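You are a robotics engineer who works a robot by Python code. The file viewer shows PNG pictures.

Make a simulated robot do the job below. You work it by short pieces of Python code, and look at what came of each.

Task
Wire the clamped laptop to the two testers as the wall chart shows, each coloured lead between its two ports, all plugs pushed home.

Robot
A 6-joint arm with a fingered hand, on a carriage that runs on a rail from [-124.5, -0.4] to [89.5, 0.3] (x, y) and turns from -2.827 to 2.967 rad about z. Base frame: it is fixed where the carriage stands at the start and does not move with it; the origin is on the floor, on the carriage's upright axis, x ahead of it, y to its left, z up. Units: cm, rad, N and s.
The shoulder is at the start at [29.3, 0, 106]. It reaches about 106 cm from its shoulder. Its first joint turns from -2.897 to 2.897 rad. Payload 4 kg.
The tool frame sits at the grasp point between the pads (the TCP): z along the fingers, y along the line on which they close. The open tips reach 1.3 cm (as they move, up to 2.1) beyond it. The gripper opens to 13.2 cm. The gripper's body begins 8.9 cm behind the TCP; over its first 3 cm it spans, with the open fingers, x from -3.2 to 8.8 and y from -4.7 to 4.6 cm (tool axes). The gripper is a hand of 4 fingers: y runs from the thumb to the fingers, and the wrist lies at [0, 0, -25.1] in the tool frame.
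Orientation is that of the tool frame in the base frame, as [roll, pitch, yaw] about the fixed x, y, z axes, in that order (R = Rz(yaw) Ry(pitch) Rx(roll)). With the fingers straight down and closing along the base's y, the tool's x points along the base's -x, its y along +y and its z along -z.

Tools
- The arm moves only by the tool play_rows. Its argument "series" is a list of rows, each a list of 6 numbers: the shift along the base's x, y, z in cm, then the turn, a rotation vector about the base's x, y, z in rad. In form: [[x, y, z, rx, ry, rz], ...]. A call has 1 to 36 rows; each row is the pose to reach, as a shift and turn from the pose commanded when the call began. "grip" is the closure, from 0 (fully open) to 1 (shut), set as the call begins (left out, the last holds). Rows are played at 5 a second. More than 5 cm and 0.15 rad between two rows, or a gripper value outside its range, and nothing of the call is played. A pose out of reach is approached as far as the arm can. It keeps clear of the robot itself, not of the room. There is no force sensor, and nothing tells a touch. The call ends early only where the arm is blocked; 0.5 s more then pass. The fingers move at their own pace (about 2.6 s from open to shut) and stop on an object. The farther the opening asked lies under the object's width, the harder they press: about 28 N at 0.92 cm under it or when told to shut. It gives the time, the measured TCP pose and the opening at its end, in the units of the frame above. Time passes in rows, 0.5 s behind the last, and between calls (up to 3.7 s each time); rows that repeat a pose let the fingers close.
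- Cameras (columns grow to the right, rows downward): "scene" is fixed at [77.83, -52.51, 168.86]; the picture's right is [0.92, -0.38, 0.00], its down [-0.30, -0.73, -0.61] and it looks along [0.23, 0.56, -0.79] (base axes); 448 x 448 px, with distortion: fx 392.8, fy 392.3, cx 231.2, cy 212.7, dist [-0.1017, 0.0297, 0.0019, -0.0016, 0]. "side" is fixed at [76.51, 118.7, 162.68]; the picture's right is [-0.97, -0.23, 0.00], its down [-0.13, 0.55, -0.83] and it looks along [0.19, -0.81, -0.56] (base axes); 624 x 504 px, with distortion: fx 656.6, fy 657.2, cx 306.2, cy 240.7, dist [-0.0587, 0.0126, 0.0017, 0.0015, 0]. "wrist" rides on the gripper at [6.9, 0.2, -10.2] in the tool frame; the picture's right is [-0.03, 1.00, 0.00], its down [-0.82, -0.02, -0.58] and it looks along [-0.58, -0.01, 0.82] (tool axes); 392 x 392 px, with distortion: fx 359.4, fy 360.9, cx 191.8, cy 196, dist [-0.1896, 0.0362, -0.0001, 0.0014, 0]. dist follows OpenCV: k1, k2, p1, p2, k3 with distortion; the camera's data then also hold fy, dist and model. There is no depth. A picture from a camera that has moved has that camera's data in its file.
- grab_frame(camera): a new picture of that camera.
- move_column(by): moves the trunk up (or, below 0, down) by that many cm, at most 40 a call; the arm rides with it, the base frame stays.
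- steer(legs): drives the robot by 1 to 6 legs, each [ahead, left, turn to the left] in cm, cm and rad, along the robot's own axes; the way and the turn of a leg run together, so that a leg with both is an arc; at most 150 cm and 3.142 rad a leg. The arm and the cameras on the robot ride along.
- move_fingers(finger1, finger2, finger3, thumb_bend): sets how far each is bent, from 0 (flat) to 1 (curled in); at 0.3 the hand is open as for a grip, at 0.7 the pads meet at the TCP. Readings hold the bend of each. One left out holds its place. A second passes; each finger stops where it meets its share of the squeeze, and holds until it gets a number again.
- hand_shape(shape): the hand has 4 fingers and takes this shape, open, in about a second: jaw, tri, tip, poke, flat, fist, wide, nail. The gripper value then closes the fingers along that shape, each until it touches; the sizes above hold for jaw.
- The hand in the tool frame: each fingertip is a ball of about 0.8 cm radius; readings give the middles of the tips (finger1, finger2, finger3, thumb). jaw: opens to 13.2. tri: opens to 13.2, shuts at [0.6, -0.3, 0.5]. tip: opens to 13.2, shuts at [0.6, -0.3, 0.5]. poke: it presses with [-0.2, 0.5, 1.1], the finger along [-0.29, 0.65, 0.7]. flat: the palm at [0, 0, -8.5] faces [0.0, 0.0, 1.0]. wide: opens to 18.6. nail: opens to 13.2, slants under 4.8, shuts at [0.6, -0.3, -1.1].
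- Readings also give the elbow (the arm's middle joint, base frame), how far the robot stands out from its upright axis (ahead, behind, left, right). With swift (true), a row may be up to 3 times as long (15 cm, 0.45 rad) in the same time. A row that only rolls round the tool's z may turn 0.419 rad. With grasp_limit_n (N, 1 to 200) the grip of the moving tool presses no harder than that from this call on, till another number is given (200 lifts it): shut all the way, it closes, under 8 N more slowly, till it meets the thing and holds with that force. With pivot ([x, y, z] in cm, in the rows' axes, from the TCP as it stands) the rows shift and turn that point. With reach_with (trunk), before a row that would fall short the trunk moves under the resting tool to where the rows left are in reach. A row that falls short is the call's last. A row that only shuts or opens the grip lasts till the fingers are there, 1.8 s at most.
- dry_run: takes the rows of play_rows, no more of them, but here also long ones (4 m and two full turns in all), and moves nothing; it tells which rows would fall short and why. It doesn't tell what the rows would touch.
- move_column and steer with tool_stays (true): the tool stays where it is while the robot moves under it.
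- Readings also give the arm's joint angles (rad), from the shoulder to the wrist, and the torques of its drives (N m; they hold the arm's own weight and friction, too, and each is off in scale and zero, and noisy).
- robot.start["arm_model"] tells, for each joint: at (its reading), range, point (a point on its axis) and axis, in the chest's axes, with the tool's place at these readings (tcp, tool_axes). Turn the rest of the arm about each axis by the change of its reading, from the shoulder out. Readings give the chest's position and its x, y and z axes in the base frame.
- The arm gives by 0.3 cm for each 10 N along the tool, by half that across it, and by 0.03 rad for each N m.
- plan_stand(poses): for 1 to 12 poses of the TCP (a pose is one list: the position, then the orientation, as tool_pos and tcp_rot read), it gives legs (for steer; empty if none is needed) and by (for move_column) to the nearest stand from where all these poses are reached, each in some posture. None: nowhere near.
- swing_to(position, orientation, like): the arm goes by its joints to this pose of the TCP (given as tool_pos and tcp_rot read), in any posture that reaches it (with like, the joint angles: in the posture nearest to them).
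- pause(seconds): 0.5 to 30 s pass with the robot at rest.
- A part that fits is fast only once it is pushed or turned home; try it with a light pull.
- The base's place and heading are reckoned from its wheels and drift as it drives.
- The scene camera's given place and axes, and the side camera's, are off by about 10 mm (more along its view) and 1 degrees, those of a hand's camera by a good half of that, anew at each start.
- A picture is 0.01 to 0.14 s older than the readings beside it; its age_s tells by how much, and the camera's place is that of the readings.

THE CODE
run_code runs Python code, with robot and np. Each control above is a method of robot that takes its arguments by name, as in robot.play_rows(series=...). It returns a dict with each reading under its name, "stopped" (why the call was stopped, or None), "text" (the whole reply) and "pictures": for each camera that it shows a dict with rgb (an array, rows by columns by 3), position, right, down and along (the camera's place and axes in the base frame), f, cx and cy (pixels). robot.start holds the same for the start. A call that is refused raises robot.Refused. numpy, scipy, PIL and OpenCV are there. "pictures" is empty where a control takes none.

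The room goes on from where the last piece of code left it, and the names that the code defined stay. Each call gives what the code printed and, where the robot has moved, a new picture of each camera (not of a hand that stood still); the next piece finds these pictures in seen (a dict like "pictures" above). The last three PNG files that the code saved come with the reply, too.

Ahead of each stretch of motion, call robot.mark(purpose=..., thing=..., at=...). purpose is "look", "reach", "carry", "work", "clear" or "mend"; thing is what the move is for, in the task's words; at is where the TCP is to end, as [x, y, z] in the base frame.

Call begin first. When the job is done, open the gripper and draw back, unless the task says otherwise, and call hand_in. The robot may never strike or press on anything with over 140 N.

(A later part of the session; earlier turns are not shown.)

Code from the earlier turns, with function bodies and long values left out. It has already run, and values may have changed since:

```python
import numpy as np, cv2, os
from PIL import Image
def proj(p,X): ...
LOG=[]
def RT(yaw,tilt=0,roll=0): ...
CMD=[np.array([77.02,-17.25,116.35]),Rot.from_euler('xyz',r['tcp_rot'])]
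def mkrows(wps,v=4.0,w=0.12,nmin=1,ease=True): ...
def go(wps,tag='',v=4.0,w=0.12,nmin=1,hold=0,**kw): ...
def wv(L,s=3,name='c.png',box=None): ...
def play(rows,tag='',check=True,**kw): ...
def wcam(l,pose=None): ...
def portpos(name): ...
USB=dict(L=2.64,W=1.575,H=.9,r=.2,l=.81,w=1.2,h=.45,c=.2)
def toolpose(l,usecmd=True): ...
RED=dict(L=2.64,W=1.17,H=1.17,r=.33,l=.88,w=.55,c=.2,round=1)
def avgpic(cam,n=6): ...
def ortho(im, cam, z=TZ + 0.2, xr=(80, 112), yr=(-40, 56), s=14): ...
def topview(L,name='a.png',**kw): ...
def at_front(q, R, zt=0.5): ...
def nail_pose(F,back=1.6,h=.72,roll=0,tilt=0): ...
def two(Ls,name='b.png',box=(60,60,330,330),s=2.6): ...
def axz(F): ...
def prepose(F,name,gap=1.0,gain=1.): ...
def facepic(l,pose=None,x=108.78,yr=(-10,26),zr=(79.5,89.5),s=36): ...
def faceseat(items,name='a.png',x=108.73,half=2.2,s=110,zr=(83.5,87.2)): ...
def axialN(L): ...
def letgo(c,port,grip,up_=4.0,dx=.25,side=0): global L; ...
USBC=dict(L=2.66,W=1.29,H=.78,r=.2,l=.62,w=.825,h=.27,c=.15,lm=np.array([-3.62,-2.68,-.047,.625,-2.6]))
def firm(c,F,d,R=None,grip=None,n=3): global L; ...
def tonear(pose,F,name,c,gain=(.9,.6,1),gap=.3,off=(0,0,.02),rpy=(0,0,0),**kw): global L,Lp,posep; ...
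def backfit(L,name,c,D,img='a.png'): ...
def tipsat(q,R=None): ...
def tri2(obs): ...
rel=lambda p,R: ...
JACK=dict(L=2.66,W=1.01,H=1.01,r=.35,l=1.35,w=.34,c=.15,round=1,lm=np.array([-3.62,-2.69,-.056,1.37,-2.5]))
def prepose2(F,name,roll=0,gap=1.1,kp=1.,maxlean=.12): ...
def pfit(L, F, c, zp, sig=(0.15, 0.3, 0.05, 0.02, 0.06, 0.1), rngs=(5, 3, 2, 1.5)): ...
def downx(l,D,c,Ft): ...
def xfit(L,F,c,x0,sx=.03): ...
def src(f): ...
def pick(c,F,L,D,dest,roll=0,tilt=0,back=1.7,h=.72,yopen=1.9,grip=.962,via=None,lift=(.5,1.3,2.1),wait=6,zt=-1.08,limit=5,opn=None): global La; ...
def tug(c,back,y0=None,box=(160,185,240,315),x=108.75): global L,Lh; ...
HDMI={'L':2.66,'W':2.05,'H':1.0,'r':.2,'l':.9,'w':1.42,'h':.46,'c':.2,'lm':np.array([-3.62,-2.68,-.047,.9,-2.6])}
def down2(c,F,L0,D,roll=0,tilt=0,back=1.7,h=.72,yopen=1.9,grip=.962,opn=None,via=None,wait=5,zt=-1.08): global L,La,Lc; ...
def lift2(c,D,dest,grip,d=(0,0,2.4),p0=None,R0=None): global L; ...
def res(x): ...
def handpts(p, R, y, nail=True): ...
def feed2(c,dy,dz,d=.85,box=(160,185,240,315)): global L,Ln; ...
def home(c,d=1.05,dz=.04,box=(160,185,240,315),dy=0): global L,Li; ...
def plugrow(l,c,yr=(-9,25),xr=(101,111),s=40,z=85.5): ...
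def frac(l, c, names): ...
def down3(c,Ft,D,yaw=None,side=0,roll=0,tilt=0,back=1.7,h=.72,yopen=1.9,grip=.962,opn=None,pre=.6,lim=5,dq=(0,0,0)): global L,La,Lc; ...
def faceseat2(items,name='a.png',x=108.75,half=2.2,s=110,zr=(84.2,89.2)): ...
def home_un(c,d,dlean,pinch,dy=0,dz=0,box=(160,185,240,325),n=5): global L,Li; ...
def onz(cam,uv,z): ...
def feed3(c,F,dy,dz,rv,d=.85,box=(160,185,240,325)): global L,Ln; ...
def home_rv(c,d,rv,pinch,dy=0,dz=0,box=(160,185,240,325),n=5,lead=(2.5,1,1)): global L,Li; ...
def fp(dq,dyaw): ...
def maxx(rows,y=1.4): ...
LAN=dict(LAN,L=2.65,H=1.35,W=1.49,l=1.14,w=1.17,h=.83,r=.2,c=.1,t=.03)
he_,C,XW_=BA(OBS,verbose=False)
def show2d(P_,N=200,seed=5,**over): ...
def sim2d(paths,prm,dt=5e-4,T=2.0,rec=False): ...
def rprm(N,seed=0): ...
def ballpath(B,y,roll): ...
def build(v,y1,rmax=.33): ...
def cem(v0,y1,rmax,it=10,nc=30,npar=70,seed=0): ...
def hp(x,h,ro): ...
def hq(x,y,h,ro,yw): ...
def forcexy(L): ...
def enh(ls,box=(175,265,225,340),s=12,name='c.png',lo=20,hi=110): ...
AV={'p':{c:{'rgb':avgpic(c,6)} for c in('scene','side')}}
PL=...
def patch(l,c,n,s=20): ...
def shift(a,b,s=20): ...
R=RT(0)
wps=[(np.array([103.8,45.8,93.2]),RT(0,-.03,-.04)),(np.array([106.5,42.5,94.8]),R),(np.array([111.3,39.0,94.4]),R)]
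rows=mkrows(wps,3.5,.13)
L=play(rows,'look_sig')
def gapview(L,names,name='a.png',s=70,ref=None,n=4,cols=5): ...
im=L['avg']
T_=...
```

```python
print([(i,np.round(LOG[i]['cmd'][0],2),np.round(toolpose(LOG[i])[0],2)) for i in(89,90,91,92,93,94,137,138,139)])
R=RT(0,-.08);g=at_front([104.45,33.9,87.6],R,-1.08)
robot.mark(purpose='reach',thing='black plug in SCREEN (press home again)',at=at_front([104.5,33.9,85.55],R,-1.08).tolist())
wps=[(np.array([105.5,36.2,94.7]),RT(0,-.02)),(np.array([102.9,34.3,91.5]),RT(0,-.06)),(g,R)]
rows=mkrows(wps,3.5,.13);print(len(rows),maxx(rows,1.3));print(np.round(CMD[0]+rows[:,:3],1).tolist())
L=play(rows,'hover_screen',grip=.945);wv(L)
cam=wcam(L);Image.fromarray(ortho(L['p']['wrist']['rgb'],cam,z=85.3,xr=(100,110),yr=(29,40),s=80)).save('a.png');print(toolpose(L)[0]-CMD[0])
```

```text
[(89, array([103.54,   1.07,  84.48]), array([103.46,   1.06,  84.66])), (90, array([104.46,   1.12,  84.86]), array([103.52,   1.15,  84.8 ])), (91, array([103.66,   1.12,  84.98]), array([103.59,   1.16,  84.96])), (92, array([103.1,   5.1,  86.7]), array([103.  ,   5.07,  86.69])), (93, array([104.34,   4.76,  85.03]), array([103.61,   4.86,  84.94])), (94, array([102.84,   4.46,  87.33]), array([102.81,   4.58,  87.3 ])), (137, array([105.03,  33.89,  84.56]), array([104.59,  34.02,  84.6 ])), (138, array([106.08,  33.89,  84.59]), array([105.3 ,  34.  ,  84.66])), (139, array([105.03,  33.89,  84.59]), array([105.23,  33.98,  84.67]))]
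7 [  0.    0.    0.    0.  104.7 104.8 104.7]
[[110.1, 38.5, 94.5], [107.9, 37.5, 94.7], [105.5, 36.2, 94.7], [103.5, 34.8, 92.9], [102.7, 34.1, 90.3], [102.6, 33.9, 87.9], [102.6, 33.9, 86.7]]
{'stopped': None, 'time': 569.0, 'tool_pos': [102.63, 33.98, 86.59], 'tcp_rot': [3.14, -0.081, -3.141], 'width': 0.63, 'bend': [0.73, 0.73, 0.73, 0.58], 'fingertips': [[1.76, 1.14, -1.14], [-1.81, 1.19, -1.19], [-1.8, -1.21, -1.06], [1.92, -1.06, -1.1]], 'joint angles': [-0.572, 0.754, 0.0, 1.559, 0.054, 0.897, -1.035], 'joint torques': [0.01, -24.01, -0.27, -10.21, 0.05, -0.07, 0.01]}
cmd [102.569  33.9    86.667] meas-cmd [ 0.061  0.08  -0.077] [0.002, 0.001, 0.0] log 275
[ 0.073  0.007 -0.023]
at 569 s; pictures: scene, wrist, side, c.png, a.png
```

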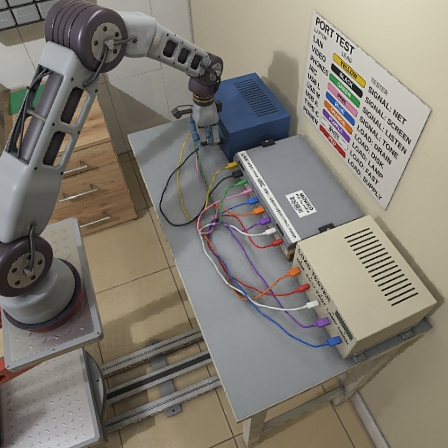

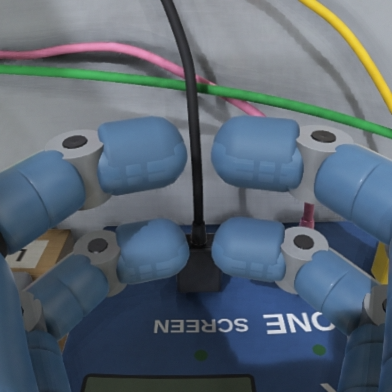

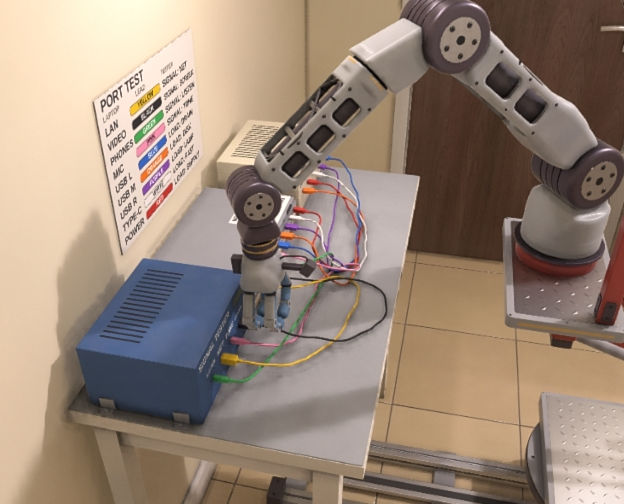

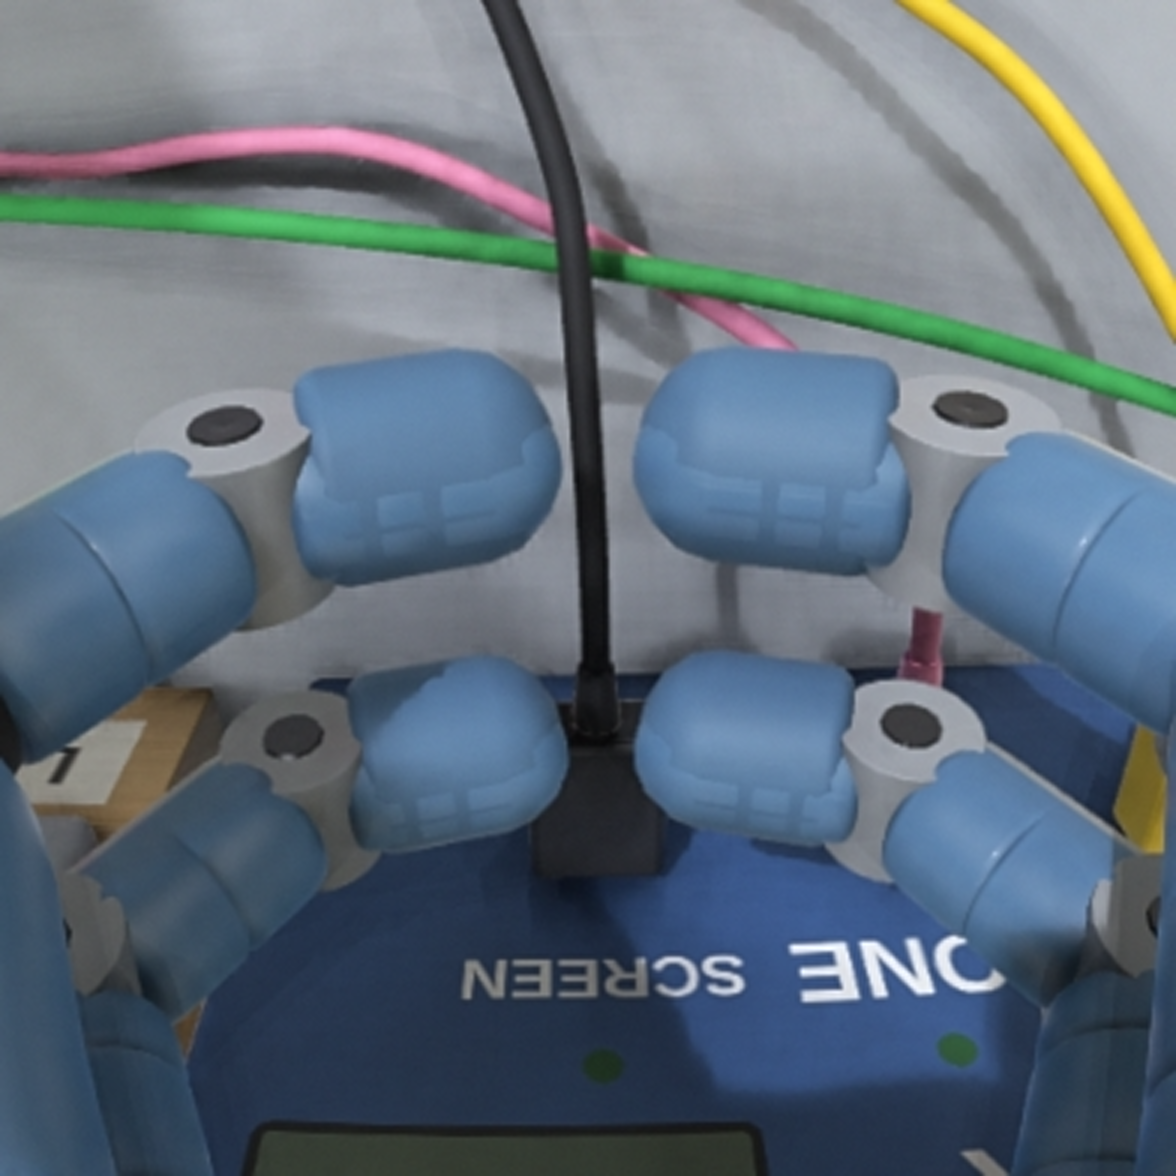

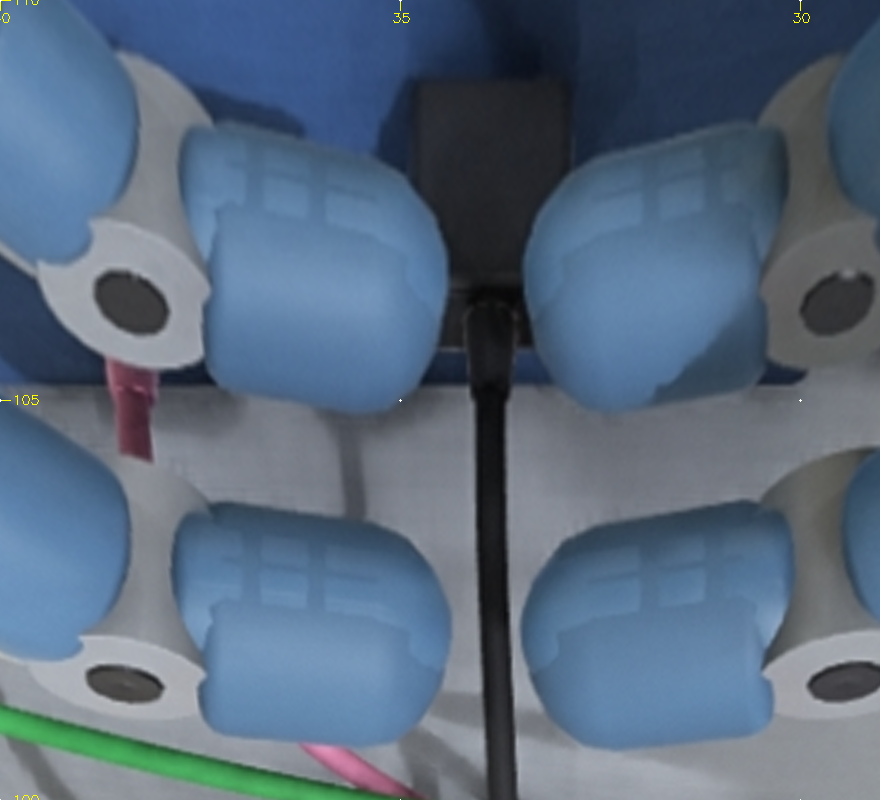

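```python
Lq=L;R=CMD[1]
robot.mark(purpose='work',thing='black plug in SCREEN (press home again)',at=at_front([105.35,33.85,85.4],R,-1.08).tolist())
rows=[np.r_[at_front(q,R,-1.08)-CMD[0],0,0,0] for q in [(104.45,33.86,86.7),(104.5,33.85,85.85),(104.75,33.84,85.45),(105.15,33.84,85.4),(105.55,33.84,85.42),(105.95,33.84,85.45)]]
L=play(rows,'press_screen');print(forcexy(L));faceseat2([(Lq,34),(L,34),(138,34)],name='b.png',x=108.7,zr=(84.4,88.4))
```

```text
{'stopped': None, 'time': 570.6, 'tool_pos': [103.44, 34.03, 84.48], 'tcp_rot': [-3.14, -0.082, -3.14], 'width': 0.68, 'bend': [0.73, 0.72, 0.72, 0.58], 'fingertips': [[1.76, 1.14, -1.14], [-1.81, 1.18, -0.98], [-1.75, -1.28, -1.05], [1.92, -1.06, -1.1]], 'joint angles': [-0.564, 0.801, 0.0, 1.531, 0.054, 0.881, -1.045], 'joint torques': [4.26, -27.35, -0.23, -18.85, -1.12, -2.73, 0.08]}
cmd [104.069  33.84   84.517] meas-cmd [-0.629  0.19  -0.037] [-0.002, 0.002, 0.002] log 276
[12.7 -0.1]
at 571 s; pictures: scene, wrist, side, b.png
```

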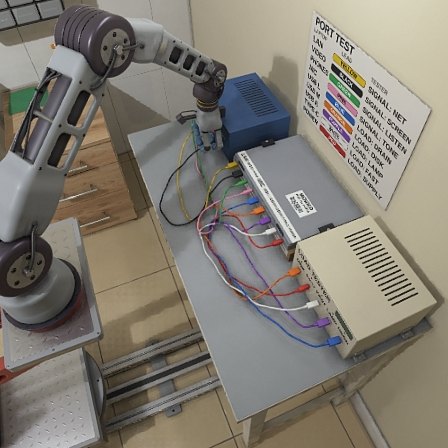

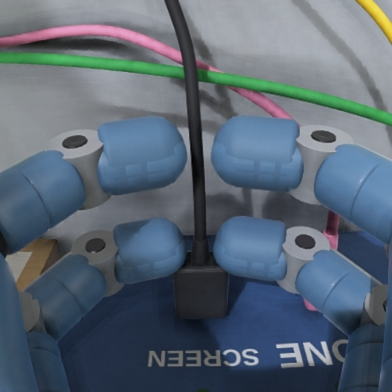

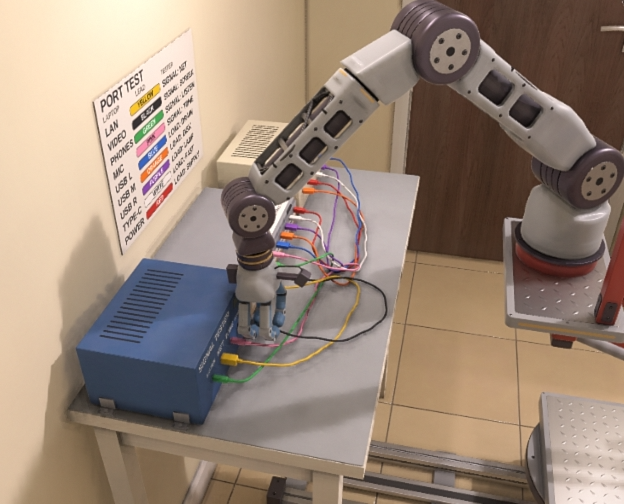

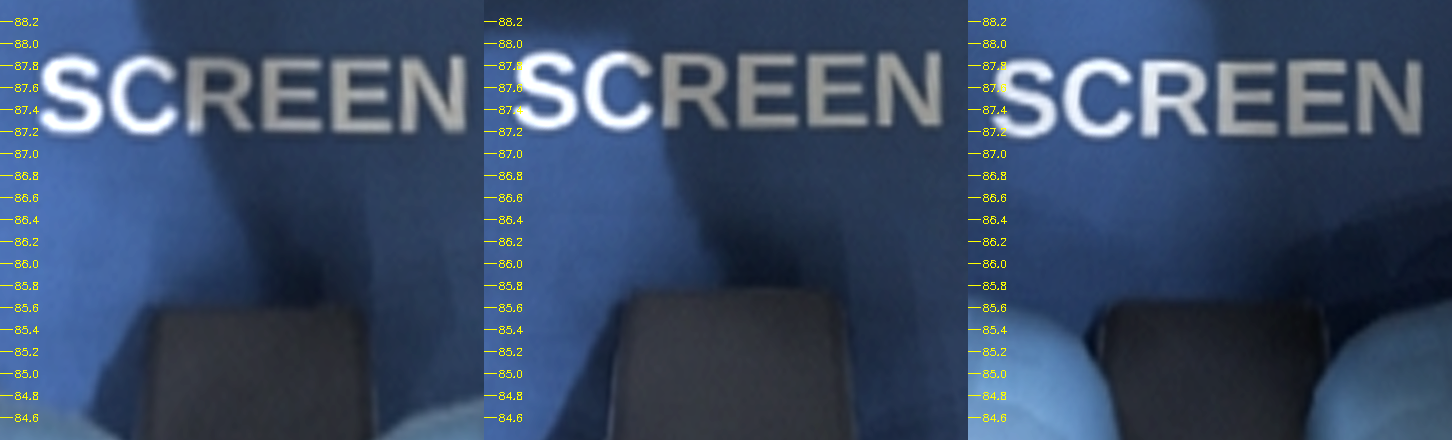

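```python
Lh=L;R=CMD[1]
robot.mark(purpose='clear',thing='black plug in SCREEN',at=at_front([104.5,33.85,88.0],R,-1.08).tolist())
rows=[np.r_[at_front(q,R,-1.08)-CMD[0],0,0,0] for q in [(105.3,33.87,85.42),(104.8,33.88,85.5),(104.5,33.87,86.4),(104.5,33.85,88.0)]]
L=play(rows,'off_screen');faceseat2([(Lq,34),(Lh,34),(L,34)],name='b.png',x=108.7,zr=(84.4,88.4))
```

```text
{'stopped': None, 'time': 571.8, 'tool_pos': [102.58, 33.89, 87.25], 'tcp_rot': [-3.141, -0.078, -3.141], 'width': 0.75, 'bend': [0.73, 0.73, 0.73, 0.58], 'fingertips': [[1.76, 1.14, -1.14], [-1.81, 1.2, -1.11], [-1.76, -1.15, -1.03], [1.92, -1.06, -1.1]], 'joint angles': [-0.572, 0.745, 0.0, 1.559, 0.054, 0.904, -1.035], 'joint torques': [0.12, -23.38, -0.49, -11.01, 0.1, 0.08, -0.01]}
cmd [102.619  33.85   87.067] meas-cmd [-0.039  0.04   0.183] [-0.001, -0.002, 0.001] log 277
at 572 s; pictures: scene, wrist, side, b.png
```

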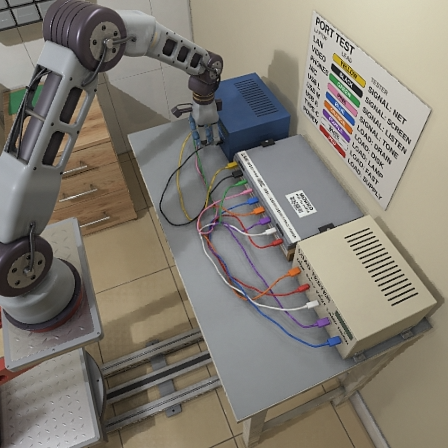

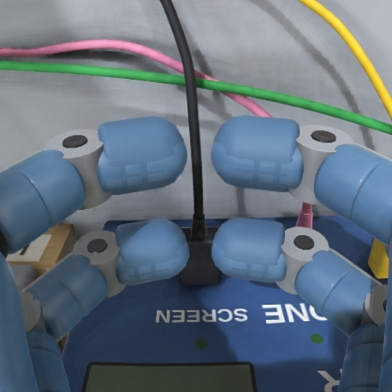

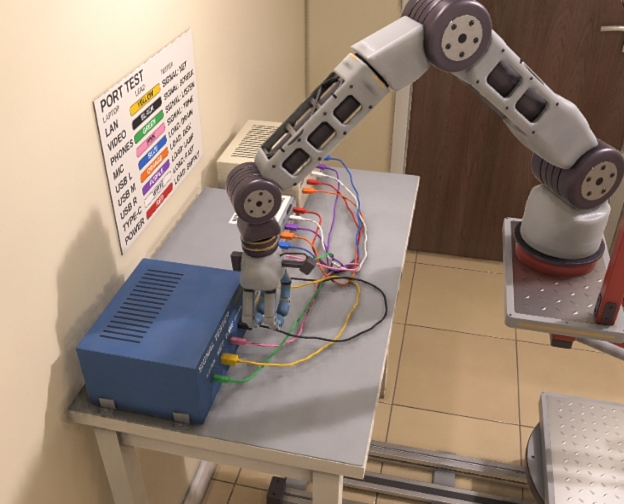

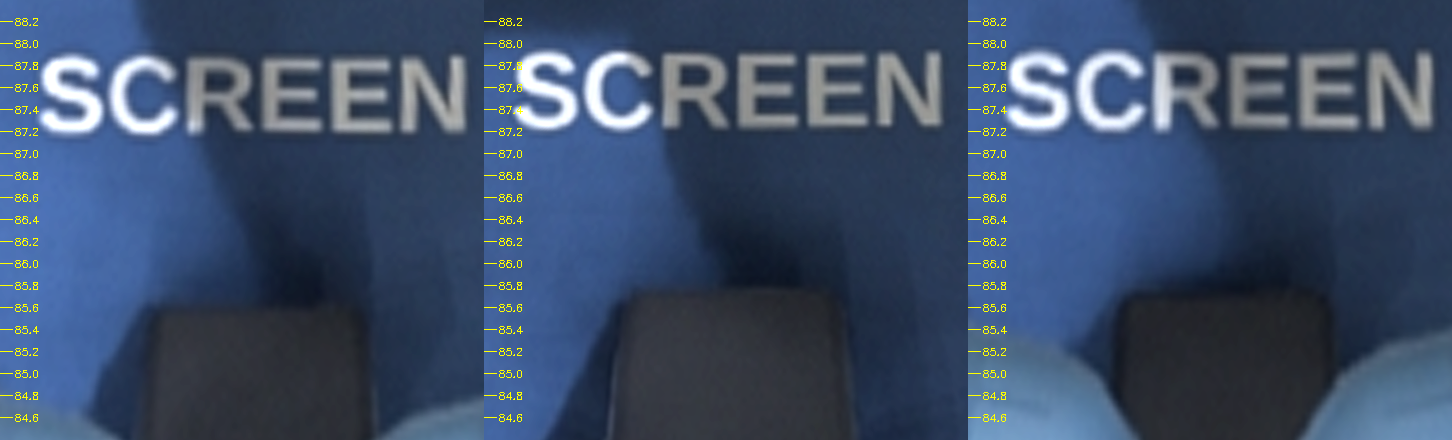

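```python
R=RT(0)
robot.mark(purpose='look',thing='plugs in the laptop: are all pushed home',at=[112.0,15.4,91.3])
wps=[(np.array([102.7,30.0,90.6]),RT(0,-.05)),(np.array([104.0,21.0,91.6]),RT(0,-.02)),(np.array([112.0,15.4,91.3]),R)]
rows=mkrows(wps,4,.13);print(np.round(CMD[0]+rows[:,:3],1).tolist())
L=play(rows,'look_lap1');Llap1=L
gapview(L,['LAN','VIDEO','PHONES','MIC','USBL'],s=76);wv(L)
```

```text
[[102.6, 33.0, 88.2], [102.7, 31.1, 90.1], [102.8, 28.2, 91.0], [103.2, 24.7, 91.4], [103.8, 21.5, 91.6], [105.2, 19.2, 91.6], [107.9, 17.1, 91.5], [110.5, 15.9, 91.4], [112.0, 15.4, 91.3]]
{'stopped': None, 'time': 574.0, 'tool_pos': [111.98, 15.49, 91.29], 'tcp_rot': [-3.141, -0.004, -3.139], 'width': 0.74, 'bend': [0.73, 0.73, 0.73, 0.58], 'fingertips': [[1.76, 1.14, -1.14], [-1.81, 1.2, -1.11], [-1.76, -1.15, -1.03], [1.92, -1.06, -1.1]], 'joint angles': [-0.25, 0.679, 0.0, 1.557, 0.0, 0.908, -1.323], 'joint torques': [-0.54, -23.59, -0.52, -10.74, -0.02, -0.08, 0.04]}
cmd [112.   15.4  91.3] meas-cmd [-0.02  0.09 -0.01] [-0.001, 0.004, 0.003] log 278
at 574 s; pictures: scene, wrist, side, a.png, c.png
```

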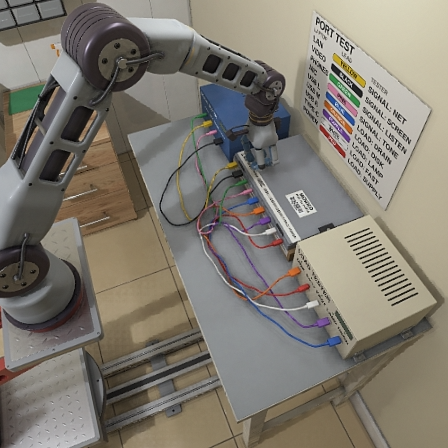

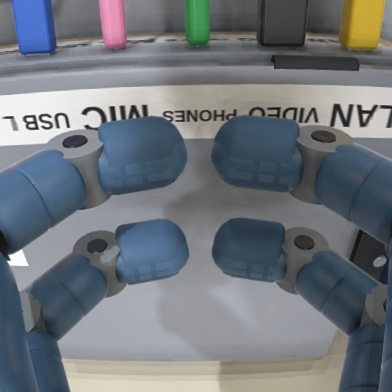

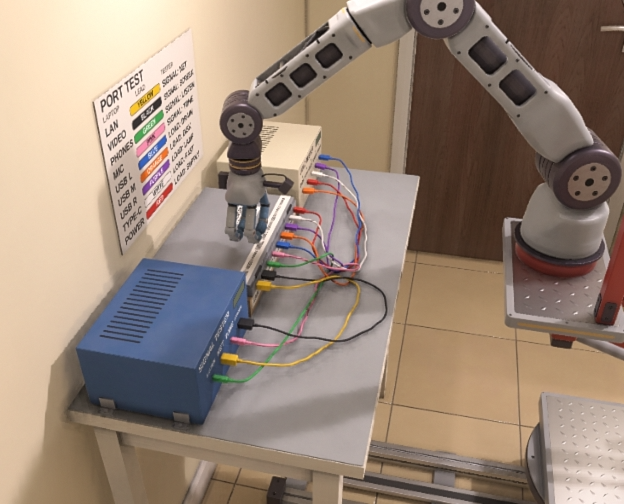

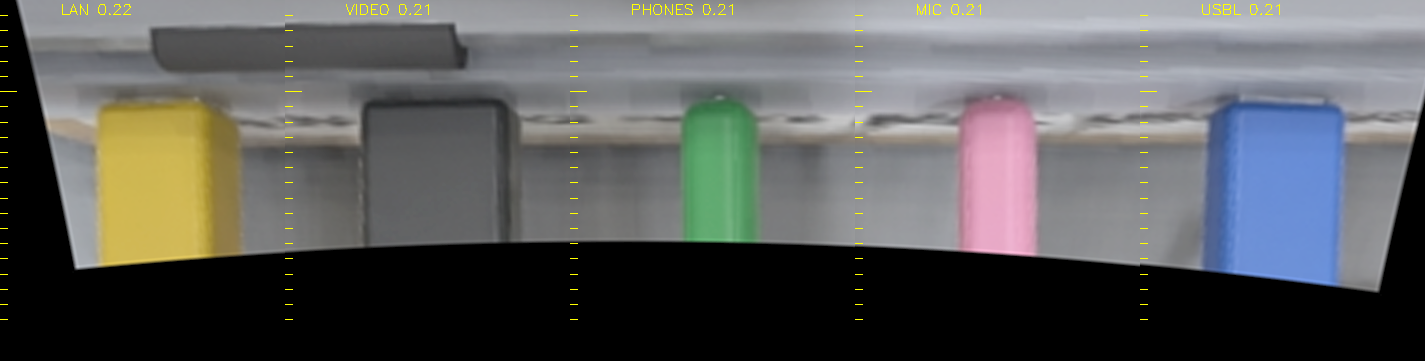

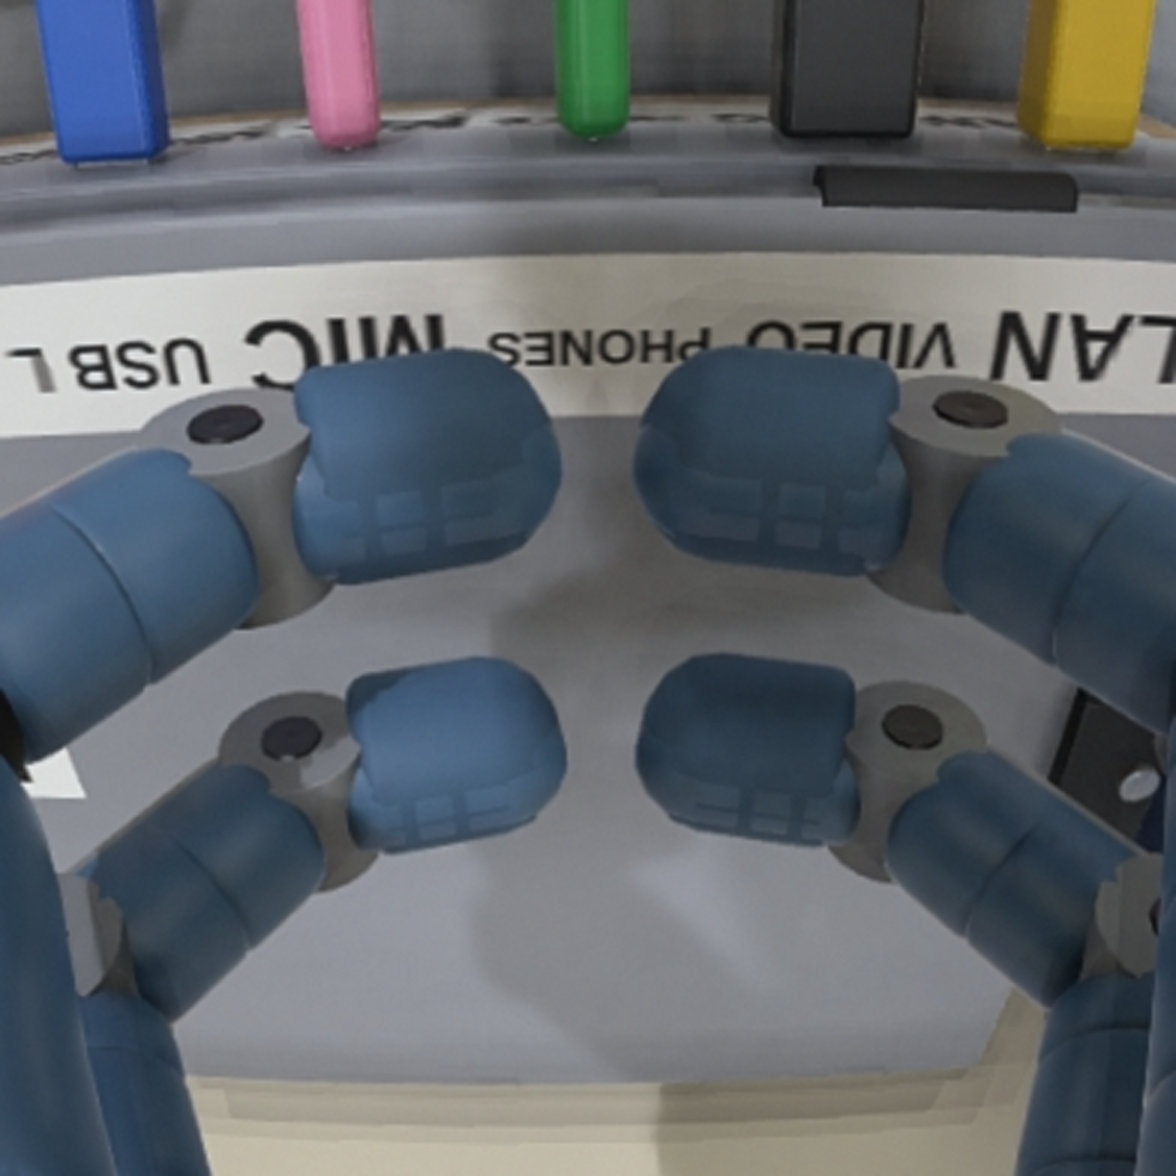

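```python
robot.mark(purpose='look',thing='plugs in the laptop: are all pushed home',at=[112.0,1.0,91.3])
L=go([(np.array([112.0,1.0,91.3]),RT(0))],'look_lap2');Llap2=L
gapview(L,['USBL','USBM','USBR','TYPEC','POWER'],s=76)
def toprow(l,s=3.6,v=(20,75)): return cv2.resize(np.clip(255*(l['avg'][v[0]:v[1]]/255.)**.75,0,255).astype(np.uint8),None,fx=s,fy=s*2,interpolation=cv2.INTER_CUBIC)
Image.fromarray(np.vstack([toprow(Llap1),toprow(Llap2)])).save('b.png')
```

```text
{'stopped': None, 'time': 575.7, 'tool_pos': [112.0, 1.16, 91.29], 'tcp_rot': [3.141, 0.002, -3.137], 'width': 0.74, 'bend': [0.73, 0.73, 0.73, 0.58], 'fingertips': [[1.76, 1.14, -1.14], [-1.81, 1.2, -1.11], [-1.76, -1.15, -1.03], [1.92, -1.06, -1.1]], 'joint angles': [-0.016, 0.637, 0.0, 1.635, 0.002, 0.867, -1.559], 'joint torques': [-0.5, -21.71, -0.17, -10.98, -0.05, -0.14, 0.1]}
cmd [112.    1.   91.3] meas-cmd [ 0.    0.16 -0.01] [0.001, -0.002, 0.005] log 279
at 576 s; pictures: scene, wrist, side, a.png, b.png
```

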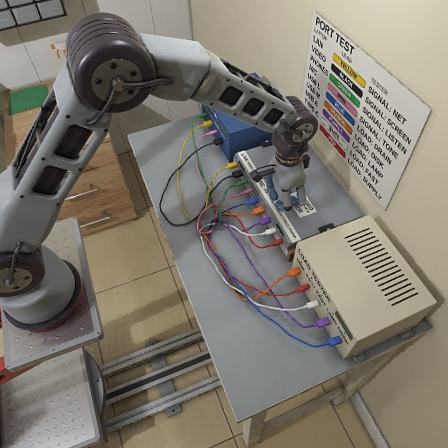

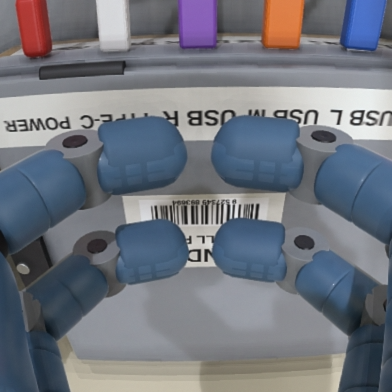

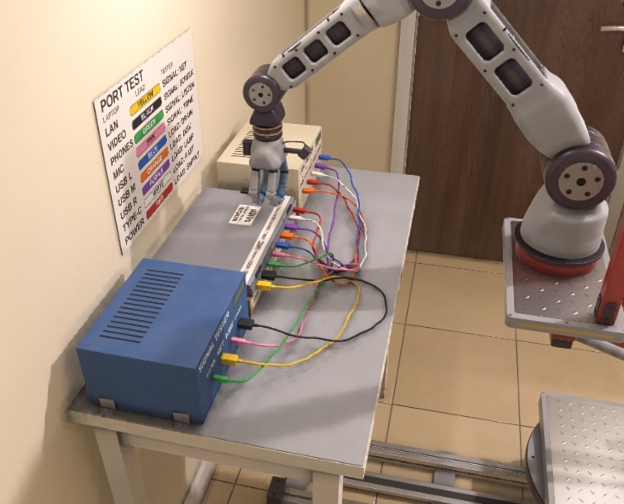

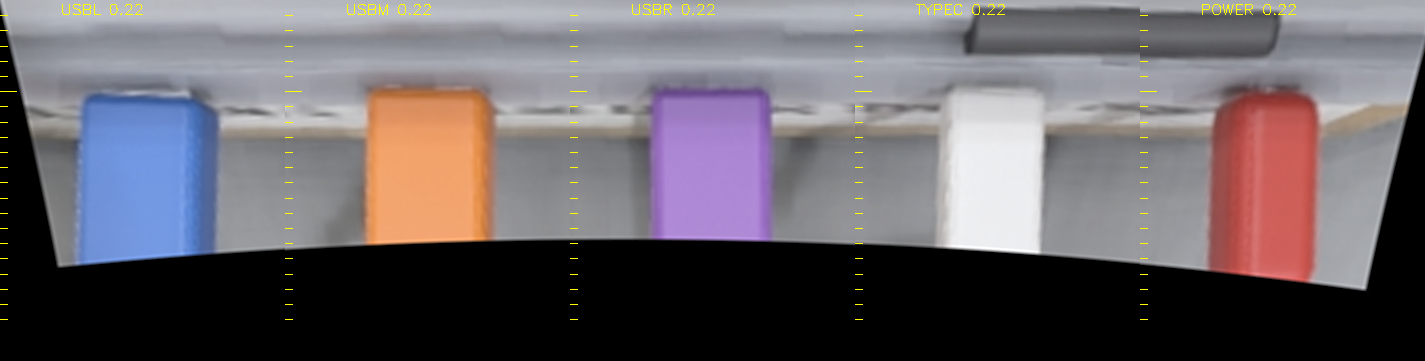

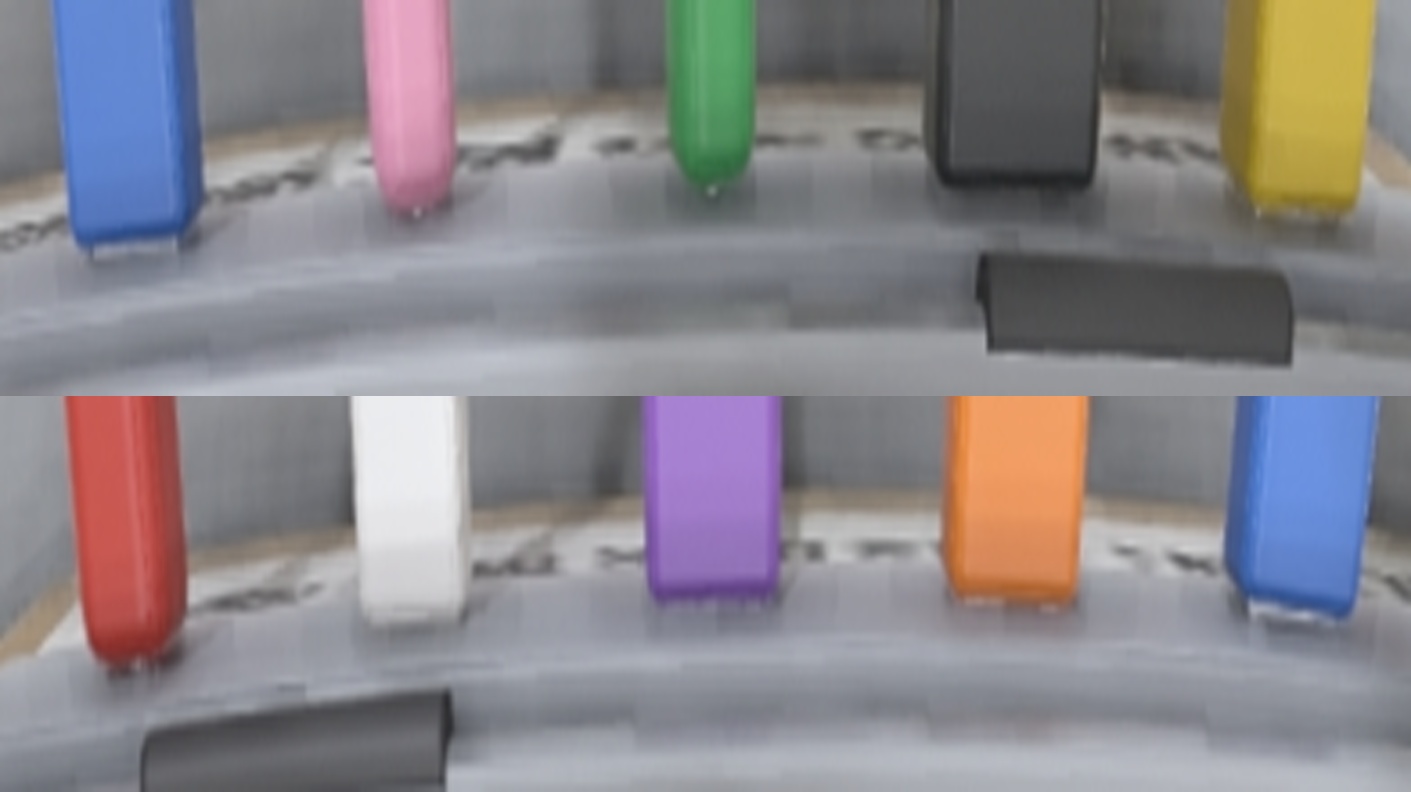

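```python
print(USB)
for i in(89,90,91,92,93,94):
    l=LOG[i];p_,R_=toolpose(l);ft=np.array(l['r']['fingertips']);print(i,l['tag'],np.round((R_*RT(0).inv()).as_euler('xyz'),3),ft[1:3].tolist(),np.round(p_+R_.apply([-1.8,0,-1.08]),2),'cmd',np.round(l['cmd'][0]+l['cmd'][1].apply([-1.8,0,-1.08]),2),forcexy(l))
# when did the blue plug move?
ref=patch(LOG[78],'scene','USBL');ref2=patch(LOG[78],'side','USBL')
print([(i,round(shift(ref,patch(LOG[i],'scene','USBL'))[0],2),round(shift(ref,patch(LOG[i],'scene','USBL'))[2],2)) for i in list(range(79,123,2))])
Image.fromarray(np.hstack([cv2.resize(LOG[i]['p']['wrist']['rgb'],None,fx=1.8,fy=1.8,interpolation=cv2.INTER_CUBIC) for i in(90,93)])).save('a.png')
topview(L,'b.png',s=60,yr=(-2,20),xr=(97,109),z=85.3)
```

```text
{'L': 2.64, 'W': 1.575, 'H': 0.9, 'r': 0.2, 'l': 0.81, 'w': 1.2, 'h': 0.45, 'c': 0.2, 'lm': array([-3.607, -2.664, -0.047,  0.815, -2.584])}
89 behind_purple [ 0.004  0.002 -0.   ] [[-1.83, 1.24, -1.13], [-1.81, -1.22, -1.17]] [105.26   1.06  85.73] cmd [105.34   1.07  85.56] [1. 1.]
90 press_purple [ 0.003  0.011 -0.001] [[-1.88, 0.91, -1.06], [-1.83, -0.92, -0.99]] [105.33   1.14  85.86] cmd [106.26   1.12  85.94] [18.8  1.6]
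91 ease_purple [0.003 0.002 0.001] [[-1.8, 0.54, -1.15], [-1.83, -0.65, -1.19]] [105.39   1.15  86.03] cmd [105.46   1.12  86.06] [-0.2  1.1]
92 over_orange [ 0.003  0.003 -0.   ] [[-1.83, 1.29, -1.13], [-1.76, -1.31, -1.12]] [104.8    5.07  87.76] cmd [104.9    5.1   87.78] [0.4 0.3]
93 press_orange [ 0.003  0.009 -0.002] [[-1.83, 1.01, -1.11], [-1.83, -1.08, -1.07]] [105.42   4.85  86.  ] cmd [106.14   4.76  86.11] [12.3  2.5]
94 off_orange2 [0.004 0.002 0.001] [[-1.85, 1.15, -1.09], [-1.83, -0.92, -1.11]] [104.61   4.57  88.38] cmd [104.64   4.46  88.41] [0.  0.5]
[(79, np.float64(-0.0), np.float64(0.01)), (81, np.float64(-0.0), np.float64(0.01)), (83, np.float64(-0.06), np.float64(0.39)), (85, np.float64(-0.02), np.float64(0.39)), (87, np.float64(-0.11), np.float64(0.36)), (89, np.float64(-0.27), np.float64(0.3)), (91, np.float64(-0.08), np.float64(0.14)), (93, np.float64(-0.06), np.float64(0.25)), (95, np.float64(-0.02), np.float64(0.21)), (97, np.float64(0.04), np.float64(0.22)), (99, np.float64(-0.04), np.float64(0.26)), (101, np.float64(-0.03), np.float64(0.06)), (103, np.float64(0.05), np.float64(0.19)), (105, np.float64(0.0), np.float64(0.17)), (107, np.float64(-0.0), np.float64(0.17)), (109, np.float64(-0.04), np.float64(0.53)), (111, np.float64(0.04), np.float64(0.26)), (113, np.float64(-0.05), np.float64(0.08)), (115, np.float64(-0.04), np.float64(0.1)), (117, np.float64(-0.04), np.float64(0.14)), (119, np.float64(-0.03), np.float64(0.1)), (121, np.float64(-0.06), np.float64(0.09))]
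at 576 s; pictures: a.png, b.png
```

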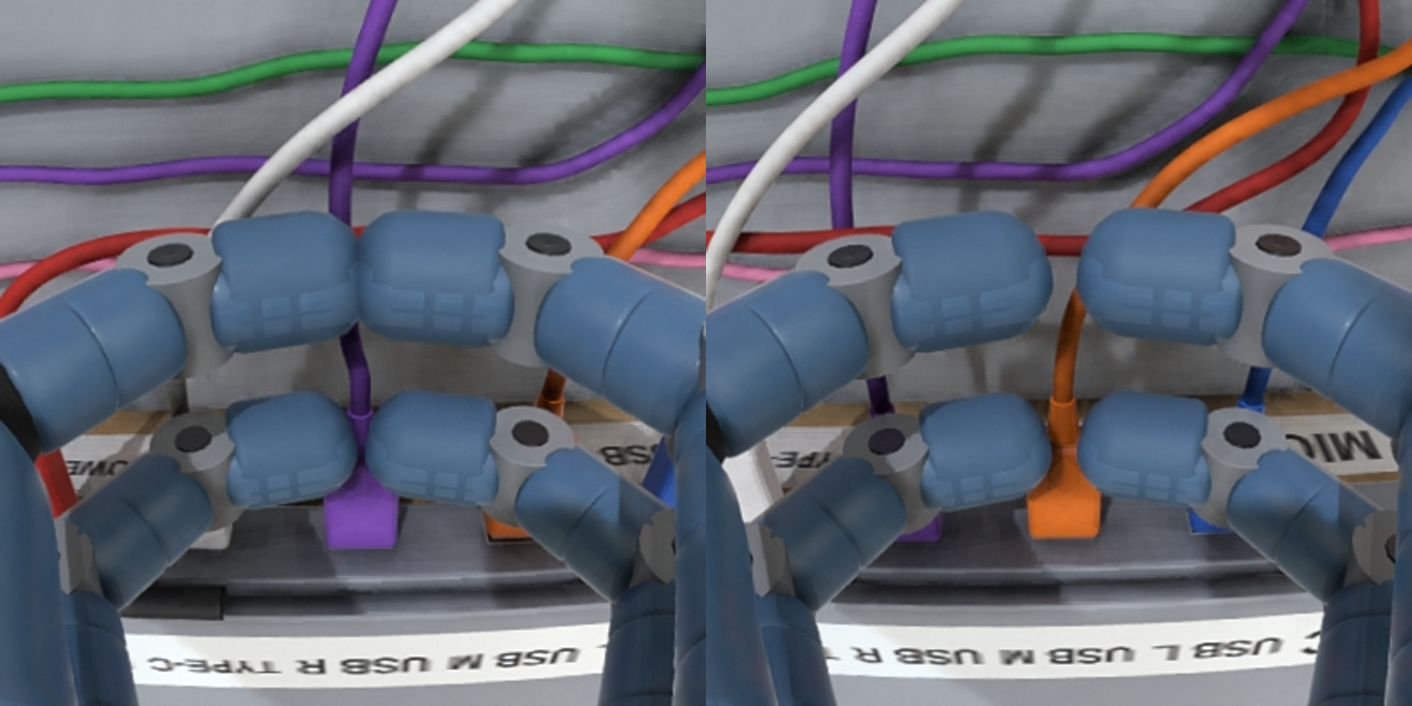

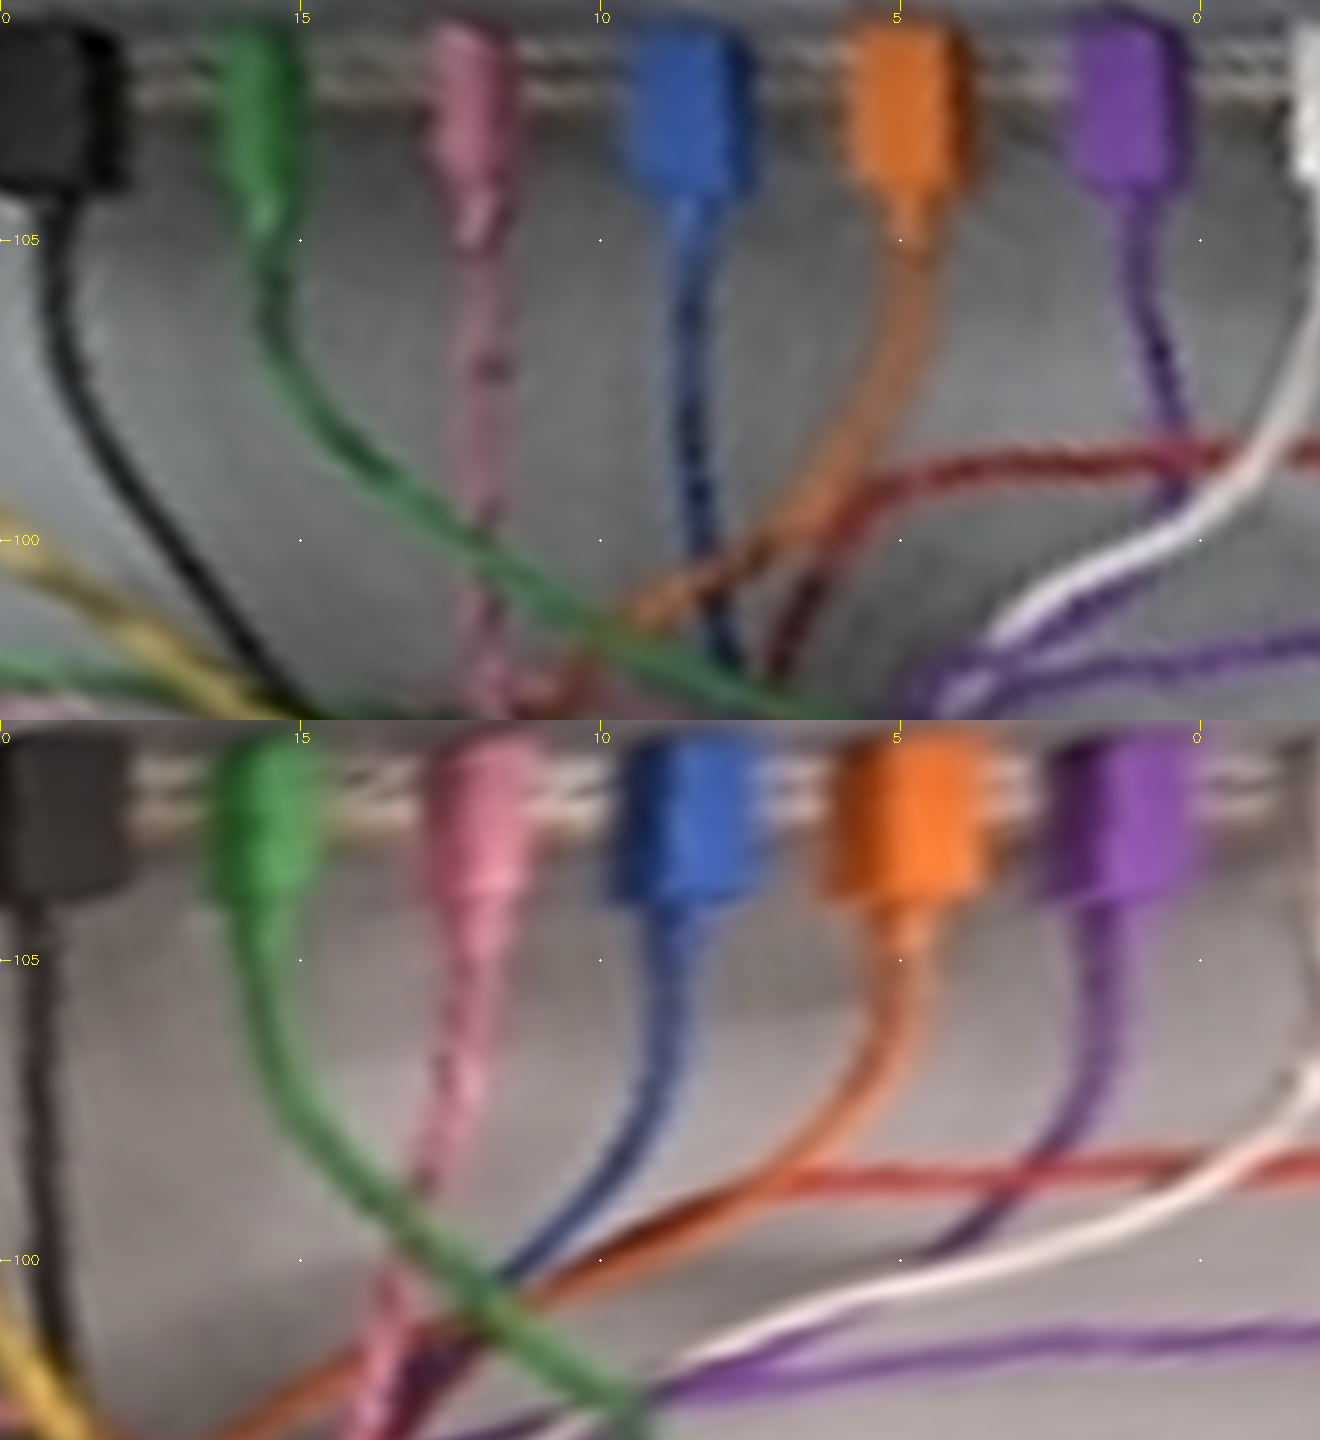

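```python
R=RT(0,-.02);g=at_front([104.75,8.3,87.6],R,-1.08)
robot.mark(purpose='reach',thing='blue plug in USB L (press home again)',at=at_front([105.0,8.35,85.9],R,-1.08).tolist())
wps=[(np.array([106.0,5.8,90.8]),RT(0,-.01)),(np.array([103.3,7.9,88.8]),R),(g,R)]
rows=mkrows(wps,3.5,.13);print(np.round(CMD[0]+rows[:,:3],1).tolist())
L=play(rows,'hover_usbl',grip=.971);wv(L)
cam=wcam(L);Image.fromarray(ortho(L['p']['wrist']['rgb'],cam,z=85.4,xr=(100,110),yr=(2,15),s=80)).save('a.png');p_,R_=toolpose(L);print(p_-CMD[0],p_+R_.apply([-1.8,0,-1.08]))
```

```text
[[111.0, 1.8, 91.3], [109.0, 3.4, 91.2], [106.5, 5.4, 90.9], [104.0, 7.3, 89.8], [103.1, 8.1, 87.9], [102.9, 8.3, 86.6]]
{'stopped': None, 'time': 577.3, 'tool_pos': [102.88, 8.5, 86.69], 'tcp_rot': [3.137, -0.019, -3.14], 'width': 0.36, 'bend': [0.74, 0.74, 0.74, 0.59], 'fingertips': [[1.78, 1.01, -1.1], [-1.8, 1.03, -1.09], [-1.88, -0.9, -1.03], [1.79, -1.01, -0.97]], 'joint angles': [-0.159, 0.569, 0.0, 1.934, 0.012, 0.654, -1.424], 'joint torques': [-0.22, -20.01, -0.45, -9.2, 0.11, 0.0, -0.04]}
cmd [102.929   8.3    86.556] meas-cmd [-0.049  0.2    0.134] [0.005, -0.001, 0.002] log 280
[0.042 0.158 0.075] [104.79    8.456  87.679]
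at 577 s; pictures: scene, wrist, side, c.png, a.png
```

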